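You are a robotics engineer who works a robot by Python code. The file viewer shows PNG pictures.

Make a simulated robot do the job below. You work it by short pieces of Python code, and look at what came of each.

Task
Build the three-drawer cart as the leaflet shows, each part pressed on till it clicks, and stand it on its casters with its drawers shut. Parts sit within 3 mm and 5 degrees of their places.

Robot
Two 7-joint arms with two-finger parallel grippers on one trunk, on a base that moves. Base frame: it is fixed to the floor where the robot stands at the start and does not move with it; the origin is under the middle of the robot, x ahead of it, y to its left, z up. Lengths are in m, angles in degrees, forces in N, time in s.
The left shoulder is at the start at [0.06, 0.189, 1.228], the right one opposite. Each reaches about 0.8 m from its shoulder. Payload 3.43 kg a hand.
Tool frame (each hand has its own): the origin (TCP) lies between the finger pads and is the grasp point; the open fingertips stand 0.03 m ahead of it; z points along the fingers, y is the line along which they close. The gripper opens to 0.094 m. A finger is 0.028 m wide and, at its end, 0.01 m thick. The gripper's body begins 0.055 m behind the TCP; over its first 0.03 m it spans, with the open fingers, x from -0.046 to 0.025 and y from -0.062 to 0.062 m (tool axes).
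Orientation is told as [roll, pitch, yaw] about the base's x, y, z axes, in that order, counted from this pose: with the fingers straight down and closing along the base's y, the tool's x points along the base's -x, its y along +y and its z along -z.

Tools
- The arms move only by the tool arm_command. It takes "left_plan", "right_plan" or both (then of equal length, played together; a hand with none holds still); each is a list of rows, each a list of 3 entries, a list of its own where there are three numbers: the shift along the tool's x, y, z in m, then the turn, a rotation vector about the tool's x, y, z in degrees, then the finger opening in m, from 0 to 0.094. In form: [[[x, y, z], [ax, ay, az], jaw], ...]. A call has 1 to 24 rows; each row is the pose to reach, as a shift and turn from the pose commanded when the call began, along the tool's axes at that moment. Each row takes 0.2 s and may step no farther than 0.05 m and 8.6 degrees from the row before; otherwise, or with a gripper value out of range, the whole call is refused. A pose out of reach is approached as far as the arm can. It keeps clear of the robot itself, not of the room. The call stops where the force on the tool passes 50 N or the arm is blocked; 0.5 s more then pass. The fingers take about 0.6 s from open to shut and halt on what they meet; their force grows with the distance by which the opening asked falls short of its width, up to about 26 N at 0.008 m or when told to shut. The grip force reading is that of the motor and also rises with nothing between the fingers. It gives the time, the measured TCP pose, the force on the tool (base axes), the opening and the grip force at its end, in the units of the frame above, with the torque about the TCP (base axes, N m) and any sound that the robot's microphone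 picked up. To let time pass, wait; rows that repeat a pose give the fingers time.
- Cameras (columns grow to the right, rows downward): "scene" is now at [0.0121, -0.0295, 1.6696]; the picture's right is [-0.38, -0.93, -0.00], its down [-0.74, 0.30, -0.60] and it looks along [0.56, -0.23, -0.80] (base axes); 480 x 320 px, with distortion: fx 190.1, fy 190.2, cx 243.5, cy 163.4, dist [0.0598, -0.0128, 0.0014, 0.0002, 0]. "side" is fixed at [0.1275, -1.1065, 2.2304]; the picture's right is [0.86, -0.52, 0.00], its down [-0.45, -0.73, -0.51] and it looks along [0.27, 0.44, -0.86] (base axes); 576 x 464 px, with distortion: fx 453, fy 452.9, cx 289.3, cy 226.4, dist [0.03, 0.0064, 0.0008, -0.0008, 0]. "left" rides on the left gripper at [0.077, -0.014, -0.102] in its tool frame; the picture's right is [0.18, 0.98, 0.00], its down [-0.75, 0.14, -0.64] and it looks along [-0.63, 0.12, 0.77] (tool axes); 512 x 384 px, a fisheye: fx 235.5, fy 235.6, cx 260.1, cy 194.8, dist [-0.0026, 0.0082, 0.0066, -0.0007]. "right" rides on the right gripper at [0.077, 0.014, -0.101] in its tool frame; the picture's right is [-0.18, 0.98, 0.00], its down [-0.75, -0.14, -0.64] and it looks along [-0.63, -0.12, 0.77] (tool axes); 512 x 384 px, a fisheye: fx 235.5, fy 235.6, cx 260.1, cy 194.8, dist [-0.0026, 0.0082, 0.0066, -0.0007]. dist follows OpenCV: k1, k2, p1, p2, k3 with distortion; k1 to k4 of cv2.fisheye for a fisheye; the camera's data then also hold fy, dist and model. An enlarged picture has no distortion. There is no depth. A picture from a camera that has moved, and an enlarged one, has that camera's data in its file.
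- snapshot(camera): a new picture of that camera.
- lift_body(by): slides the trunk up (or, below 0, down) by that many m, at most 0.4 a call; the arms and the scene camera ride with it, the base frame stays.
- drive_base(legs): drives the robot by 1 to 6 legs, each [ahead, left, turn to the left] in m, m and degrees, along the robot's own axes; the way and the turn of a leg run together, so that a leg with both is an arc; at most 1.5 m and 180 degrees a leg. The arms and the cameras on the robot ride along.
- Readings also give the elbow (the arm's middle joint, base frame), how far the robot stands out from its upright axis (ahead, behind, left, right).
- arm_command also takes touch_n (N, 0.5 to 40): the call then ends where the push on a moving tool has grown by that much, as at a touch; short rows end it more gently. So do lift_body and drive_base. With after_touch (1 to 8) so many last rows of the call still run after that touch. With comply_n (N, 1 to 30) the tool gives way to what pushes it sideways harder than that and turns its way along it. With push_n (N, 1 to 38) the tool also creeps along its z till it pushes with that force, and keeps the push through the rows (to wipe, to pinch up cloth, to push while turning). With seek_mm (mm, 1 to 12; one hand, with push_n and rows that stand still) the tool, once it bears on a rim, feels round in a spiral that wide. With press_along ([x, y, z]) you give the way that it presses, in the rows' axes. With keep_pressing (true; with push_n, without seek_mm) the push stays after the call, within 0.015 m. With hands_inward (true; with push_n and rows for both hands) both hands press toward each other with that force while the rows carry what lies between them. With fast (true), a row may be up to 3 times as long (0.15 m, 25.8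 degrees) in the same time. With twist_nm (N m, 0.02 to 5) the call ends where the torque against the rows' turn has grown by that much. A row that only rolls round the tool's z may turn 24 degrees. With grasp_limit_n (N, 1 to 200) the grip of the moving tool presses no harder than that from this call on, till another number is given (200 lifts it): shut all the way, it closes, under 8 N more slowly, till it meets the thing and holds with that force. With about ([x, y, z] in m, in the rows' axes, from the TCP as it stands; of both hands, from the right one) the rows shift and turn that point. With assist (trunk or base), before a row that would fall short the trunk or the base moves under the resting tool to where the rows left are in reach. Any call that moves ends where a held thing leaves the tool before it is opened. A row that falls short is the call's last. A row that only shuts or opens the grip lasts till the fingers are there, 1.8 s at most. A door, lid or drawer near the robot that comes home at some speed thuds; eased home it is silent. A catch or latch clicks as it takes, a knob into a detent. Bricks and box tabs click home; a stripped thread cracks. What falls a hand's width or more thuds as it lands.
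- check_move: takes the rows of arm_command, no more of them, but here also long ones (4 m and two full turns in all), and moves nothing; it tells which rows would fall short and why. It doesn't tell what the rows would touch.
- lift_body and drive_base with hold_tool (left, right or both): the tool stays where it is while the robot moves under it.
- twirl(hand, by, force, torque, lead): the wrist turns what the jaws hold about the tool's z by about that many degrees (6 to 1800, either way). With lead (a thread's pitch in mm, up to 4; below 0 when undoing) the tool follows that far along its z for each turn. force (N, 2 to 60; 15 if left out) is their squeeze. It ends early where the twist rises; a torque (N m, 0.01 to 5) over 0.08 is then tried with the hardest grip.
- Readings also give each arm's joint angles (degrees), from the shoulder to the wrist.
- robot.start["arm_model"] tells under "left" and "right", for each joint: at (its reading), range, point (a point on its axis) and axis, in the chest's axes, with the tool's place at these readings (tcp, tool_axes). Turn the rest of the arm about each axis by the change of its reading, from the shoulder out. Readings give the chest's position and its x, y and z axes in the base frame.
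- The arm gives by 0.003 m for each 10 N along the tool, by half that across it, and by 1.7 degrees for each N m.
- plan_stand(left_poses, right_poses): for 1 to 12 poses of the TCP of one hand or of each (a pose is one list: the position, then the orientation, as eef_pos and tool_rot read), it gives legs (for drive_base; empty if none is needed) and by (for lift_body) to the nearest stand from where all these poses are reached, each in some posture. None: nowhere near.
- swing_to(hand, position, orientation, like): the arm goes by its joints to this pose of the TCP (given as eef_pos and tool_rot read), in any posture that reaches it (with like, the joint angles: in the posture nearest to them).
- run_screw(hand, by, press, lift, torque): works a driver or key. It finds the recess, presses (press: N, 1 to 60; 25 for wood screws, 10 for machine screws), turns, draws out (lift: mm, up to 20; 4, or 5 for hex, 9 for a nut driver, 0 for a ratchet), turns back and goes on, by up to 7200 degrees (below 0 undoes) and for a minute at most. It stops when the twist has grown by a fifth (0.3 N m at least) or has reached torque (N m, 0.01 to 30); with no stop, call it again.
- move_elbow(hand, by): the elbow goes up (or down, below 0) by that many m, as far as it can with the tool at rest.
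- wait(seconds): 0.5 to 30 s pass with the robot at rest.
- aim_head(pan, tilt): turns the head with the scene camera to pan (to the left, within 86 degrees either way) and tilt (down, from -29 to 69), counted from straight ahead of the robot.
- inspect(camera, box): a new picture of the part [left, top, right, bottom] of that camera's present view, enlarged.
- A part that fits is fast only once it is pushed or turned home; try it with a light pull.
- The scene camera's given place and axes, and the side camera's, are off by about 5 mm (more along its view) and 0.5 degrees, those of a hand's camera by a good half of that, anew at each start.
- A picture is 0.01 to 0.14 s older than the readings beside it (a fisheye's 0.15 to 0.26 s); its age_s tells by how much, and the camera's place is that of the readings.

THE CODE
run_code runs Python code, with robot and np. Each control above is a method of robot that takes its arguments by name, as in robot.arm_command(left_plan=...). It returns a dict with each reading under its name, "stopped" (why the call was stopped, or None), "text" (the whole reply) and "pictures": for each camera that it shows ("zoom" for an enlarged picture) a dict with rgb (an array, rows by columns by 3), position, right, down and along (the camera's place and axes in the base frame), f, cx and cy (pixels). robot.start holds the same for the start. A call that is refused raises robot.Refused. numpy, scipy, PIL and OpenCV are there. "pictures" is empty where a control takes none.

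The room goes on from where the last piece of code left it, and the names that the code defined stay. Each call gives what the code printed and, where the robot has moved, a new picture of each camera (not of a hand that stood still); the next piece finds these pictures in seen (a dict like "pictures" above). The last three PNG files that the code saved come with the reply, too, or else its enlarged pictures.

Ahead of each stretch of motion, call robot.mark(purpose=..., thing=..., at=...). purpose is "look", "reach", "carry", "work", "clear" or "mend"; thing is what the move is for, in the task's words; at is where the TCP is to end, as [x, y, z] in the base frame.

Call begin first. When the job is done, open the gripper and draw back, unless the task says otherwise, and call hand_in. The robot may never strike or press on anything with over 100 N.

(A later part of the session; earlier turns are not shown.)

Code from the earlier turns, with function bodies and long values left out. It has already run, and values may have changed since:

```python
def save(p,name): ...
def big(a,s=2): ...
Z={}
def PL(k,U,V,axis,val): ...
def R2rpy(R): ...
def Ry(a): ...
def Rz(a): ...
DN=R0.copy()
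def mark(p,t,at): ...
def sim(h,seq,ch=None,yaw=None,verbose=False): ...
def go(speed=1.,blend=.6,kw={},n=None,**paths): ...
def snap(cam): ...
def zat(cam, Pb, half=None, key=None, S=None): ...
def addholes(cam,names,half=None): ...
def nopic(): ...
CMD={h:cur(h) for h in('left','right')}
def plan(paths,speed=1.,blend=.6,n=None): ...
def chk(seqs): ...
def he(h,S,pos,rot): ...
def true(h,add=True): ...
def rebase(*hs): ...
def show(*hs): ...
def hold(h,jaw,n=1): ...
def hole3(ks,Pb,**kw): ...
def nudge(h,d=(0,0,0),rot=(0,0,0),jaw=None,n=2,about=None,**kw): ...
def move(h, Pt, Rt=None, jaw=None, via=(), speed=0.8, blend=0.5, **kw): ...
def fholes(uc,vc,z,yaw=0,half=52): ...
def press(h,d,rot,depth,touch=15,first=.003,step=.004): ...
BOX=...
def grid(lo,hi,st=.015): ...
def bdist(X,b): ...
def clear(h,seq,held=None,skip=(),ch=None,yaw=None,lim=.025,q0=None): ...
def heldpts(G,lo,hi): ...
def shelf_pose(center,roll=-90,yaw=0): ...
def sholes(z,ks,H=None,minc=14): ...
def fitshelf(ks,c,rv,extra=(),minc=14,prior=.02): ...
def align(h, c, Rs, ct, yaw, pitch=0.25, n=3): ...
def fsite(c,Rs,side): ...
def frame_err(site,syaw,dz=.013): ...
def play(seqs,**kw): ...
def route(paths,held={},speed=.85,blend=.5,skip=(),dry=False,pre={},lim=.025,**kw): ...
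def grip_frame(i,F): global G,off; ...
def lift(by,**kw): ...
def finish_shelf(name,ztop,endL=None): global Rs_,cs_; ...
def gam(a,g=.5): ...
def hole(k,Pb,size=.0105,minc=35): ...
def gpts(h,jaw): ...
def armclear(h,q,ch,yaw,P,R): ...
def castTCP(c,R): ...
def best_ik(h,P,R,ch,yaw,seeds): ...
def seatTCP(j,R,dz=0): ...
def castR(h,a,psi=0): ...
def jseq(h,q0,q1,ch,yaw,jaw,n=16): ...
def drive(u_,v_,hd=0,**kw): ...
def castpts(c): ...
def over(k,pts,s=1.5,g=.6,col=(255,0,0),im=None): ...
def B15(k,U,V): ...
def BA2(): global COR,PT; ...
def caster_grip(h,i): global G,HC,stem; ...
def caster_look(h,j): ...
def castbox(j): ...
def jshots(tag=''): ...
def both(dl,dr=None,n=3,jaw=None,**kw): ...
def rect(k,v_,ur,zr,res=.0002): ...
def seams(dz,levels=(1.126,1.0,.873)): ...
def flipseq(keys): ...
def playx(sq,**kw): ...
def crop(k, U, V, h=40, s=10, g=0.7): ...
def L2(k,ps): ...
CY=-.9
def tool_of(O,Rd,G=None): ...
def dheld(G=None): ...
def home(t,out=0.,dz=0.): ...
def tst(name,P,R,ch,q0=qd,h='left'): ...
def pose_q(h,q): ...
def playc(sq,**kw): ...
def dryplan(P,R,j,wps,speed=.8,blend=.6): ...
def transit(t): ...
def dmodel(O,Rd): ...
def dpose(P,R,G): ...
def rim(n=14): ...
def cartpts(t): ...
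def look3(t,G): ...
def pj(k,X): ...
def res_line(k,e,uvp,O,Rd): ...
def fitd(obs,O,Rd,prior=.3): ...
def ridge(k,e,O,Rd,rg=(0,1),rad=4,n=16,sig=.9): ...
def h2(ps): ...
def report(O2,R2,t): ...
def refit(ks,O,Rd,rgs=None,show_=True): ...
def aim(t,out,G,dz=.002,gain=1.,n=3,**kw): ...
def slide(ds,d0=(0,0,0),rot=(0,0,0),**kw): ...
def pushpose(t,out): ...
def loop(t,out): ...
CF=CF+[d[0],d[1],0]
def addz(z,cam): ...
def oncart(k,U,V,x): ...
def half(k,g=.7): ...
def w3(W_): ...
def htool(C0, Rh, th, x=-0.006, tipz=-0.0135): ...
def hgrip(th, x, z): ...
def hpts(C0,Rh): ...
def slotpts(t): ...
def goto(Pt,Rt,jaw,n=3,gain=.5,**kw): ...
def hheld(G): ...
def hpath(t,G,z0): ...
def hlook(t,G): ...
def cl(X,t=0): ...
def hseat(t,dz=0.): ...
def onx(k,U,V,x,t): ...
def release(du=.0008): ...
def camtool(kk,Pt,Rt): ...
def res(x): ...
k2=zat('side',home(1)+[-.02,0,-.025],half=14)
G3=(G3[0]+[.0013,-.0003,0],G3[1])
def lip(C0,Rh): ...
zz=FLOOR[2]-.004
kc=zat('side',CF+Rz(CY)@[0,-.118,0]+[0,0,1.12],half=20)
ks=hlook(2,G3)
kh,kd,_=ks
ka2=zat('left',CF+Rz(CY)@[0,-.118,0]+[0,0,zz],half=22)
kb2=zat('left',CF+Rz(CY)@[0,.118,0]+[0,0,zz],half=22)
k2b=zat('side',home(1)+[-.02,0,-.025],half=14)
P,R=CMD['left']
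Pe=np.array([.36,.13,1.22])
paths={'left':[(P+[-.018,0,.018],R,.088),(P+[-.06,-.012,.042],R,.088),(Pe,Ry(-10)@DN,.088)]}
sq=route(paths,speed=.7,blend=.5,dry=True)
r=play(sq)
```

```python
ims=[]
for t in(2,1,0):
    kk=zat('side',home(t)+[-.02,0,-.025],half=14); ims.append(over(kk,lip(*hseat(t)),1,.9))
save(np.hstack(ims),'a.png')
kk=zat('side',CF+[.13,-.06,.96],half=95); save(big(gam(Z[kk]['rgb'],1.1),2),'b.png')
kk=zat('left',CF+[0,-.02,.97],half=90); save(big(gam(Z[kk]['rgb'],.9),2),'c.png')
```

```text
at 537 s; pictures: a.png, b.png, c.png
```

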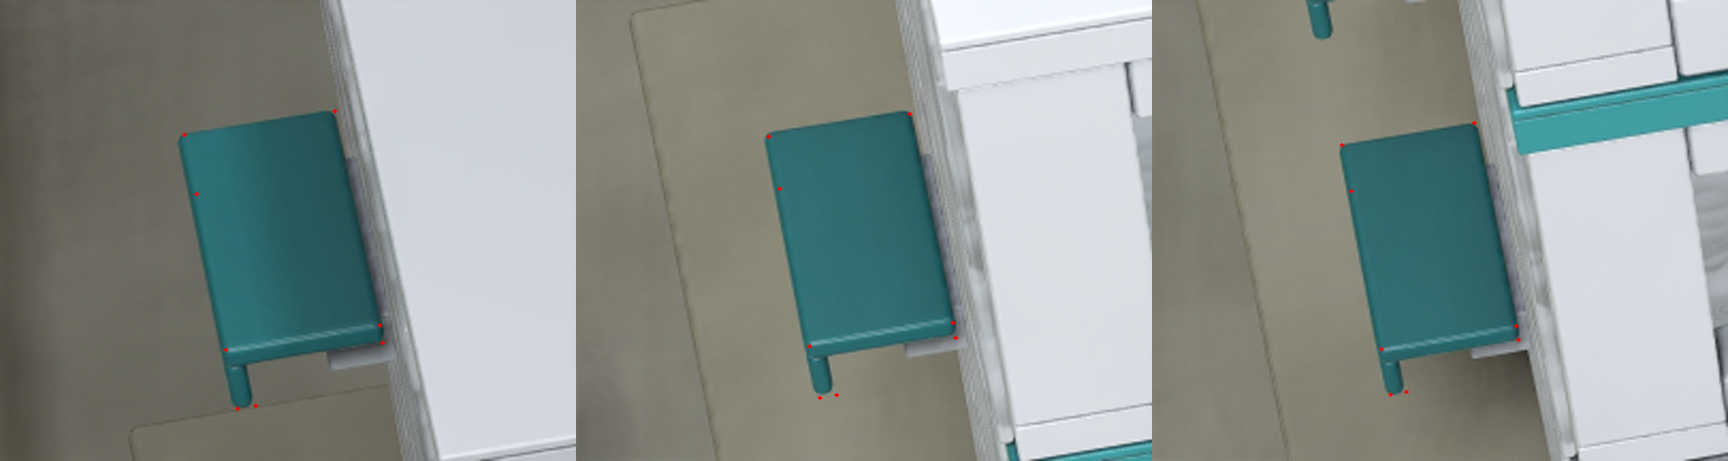

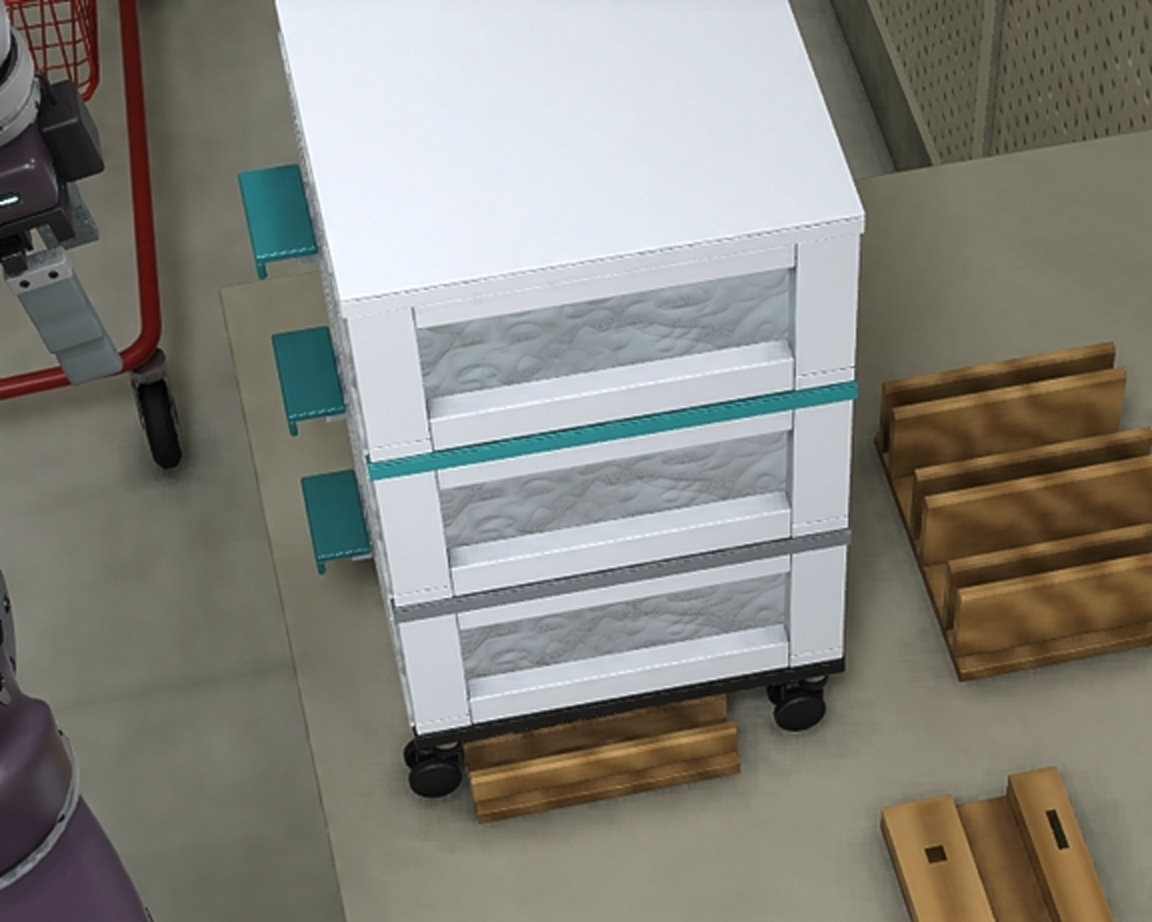

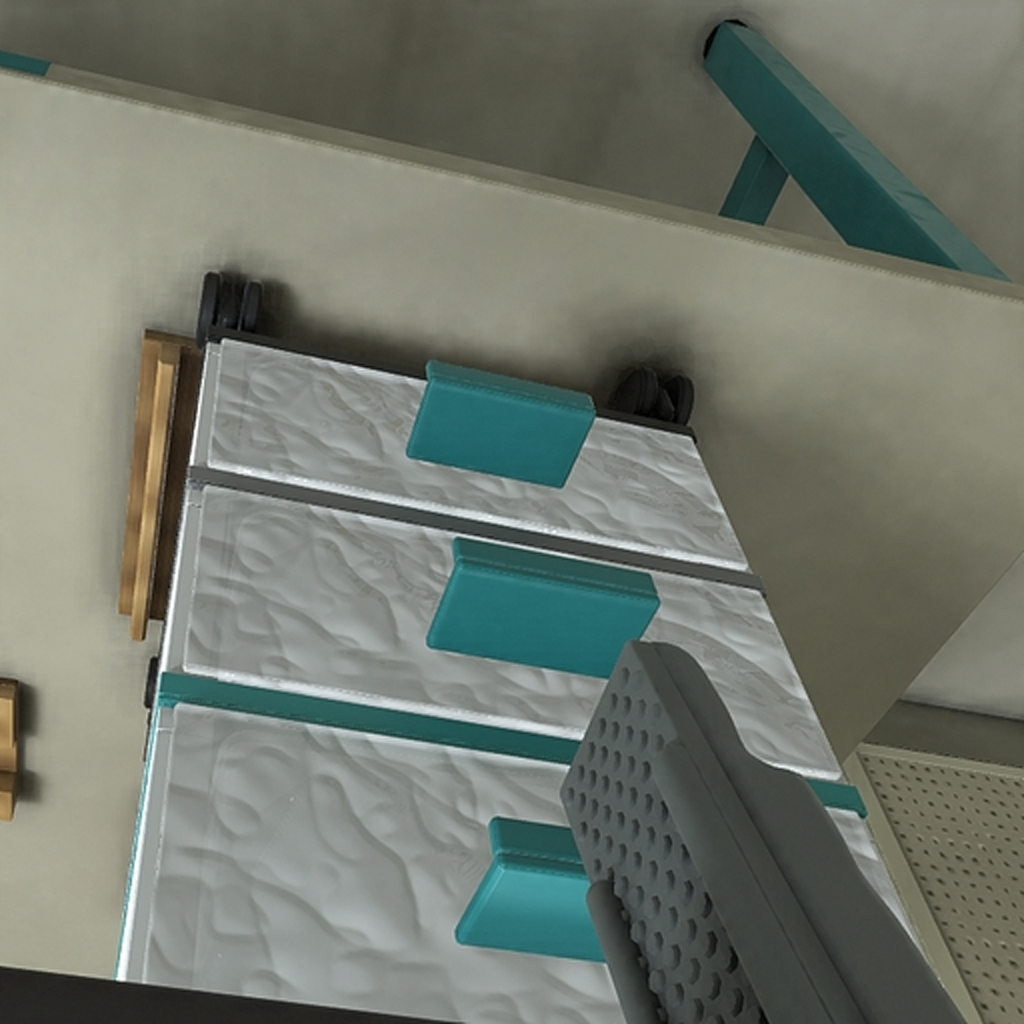

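```python
kk=zat('scene',[.92,-.555,.86],half=45); save(big(gam(Z[kk]['rgb'],1.),3),'a.png')
kt=zat('side',home(2)+[-.015,0,-.02],half=14); save(over(kt,hpts(*hseat(2)),2,.8),'b.png')
kk=zat('side',CF+[.14,-.12,.80],half=48); save(big(gam(Z[kk]['rgb'],.6),2),'c.png')
```

```text
at 537 s; pictures: a.png, b.png, c.png
```

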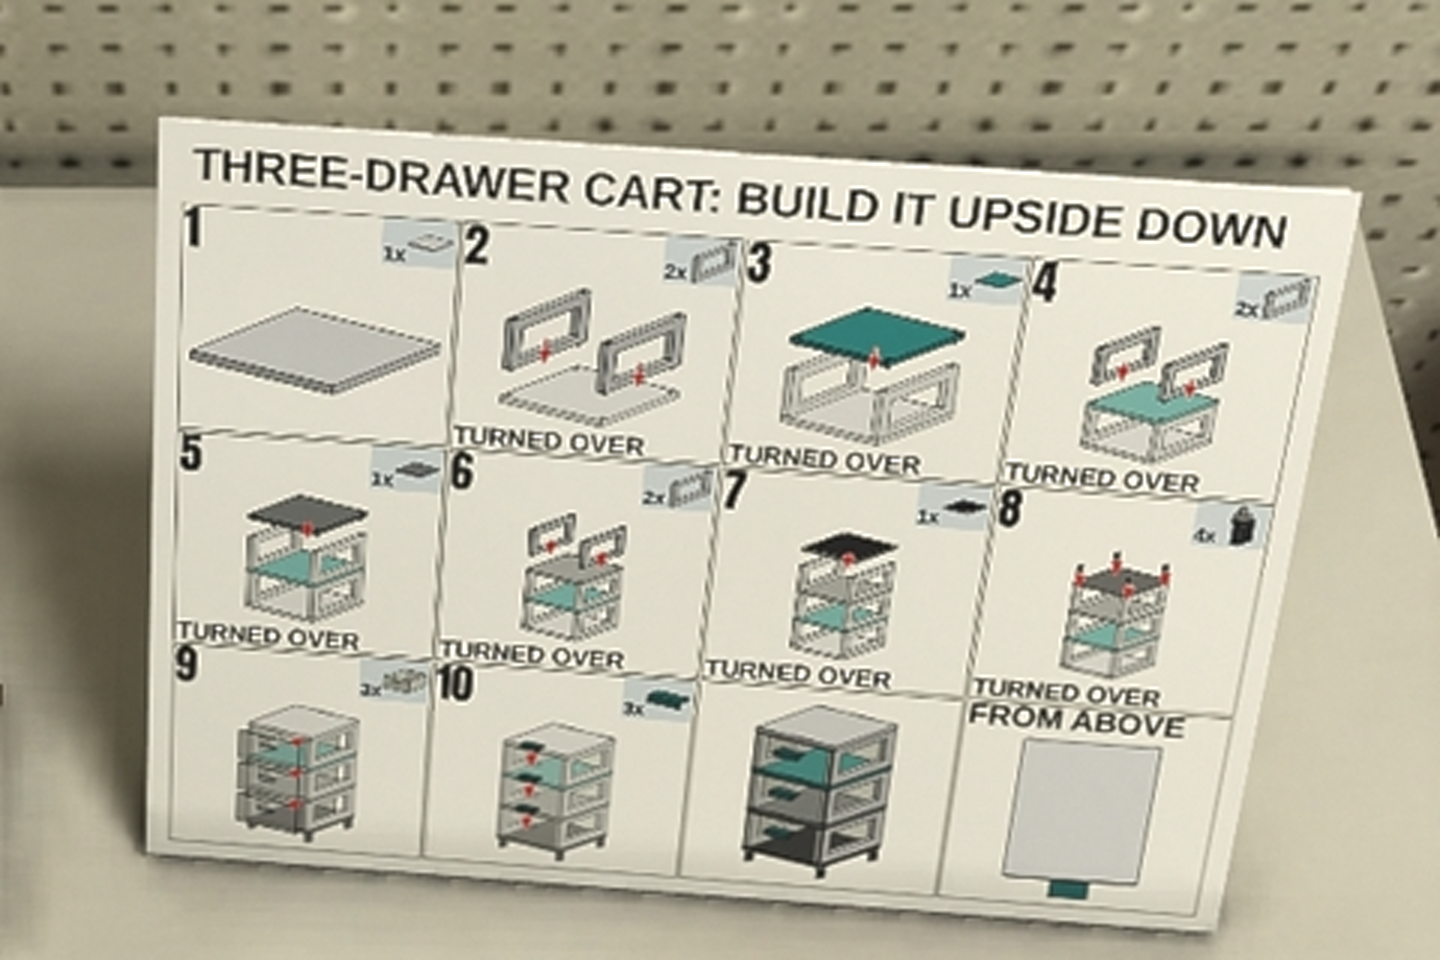

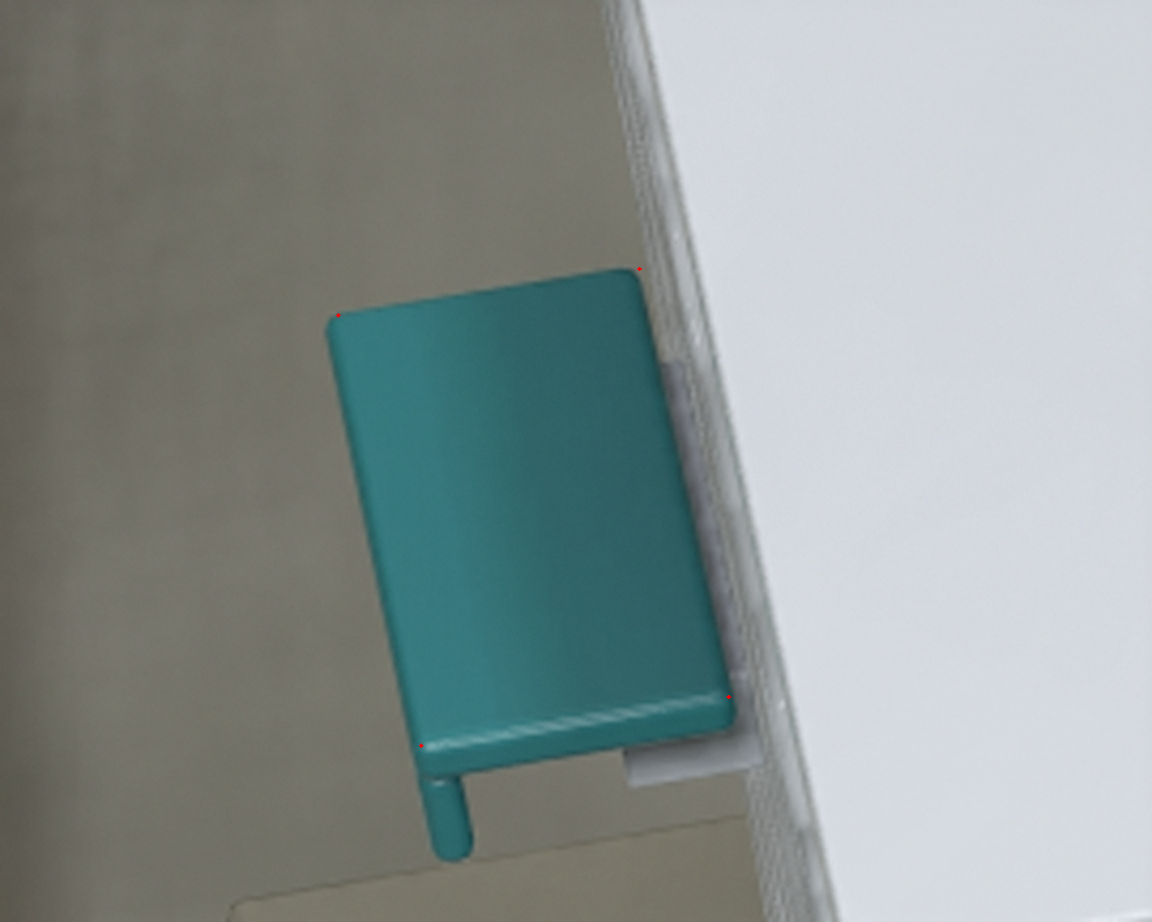

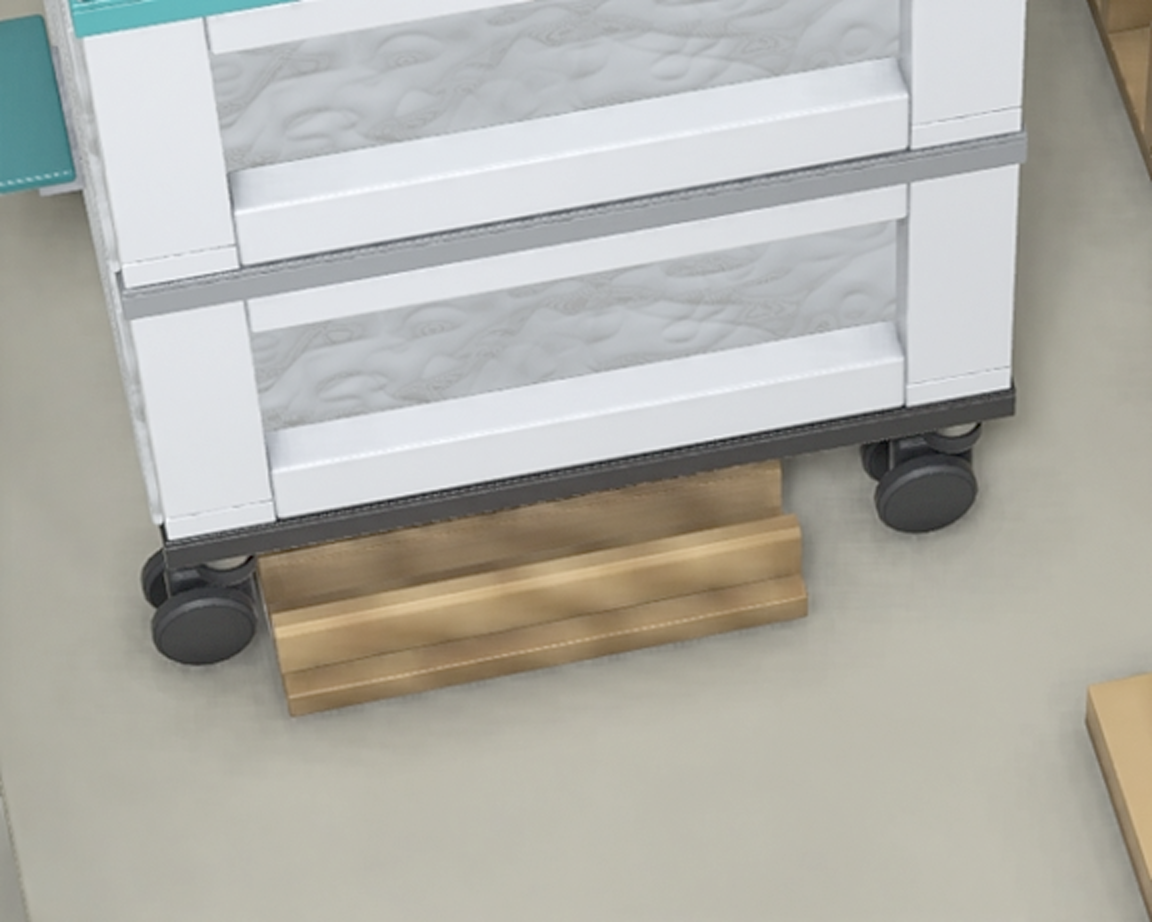

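Request:
hand_in()

```text
Handed in.
```

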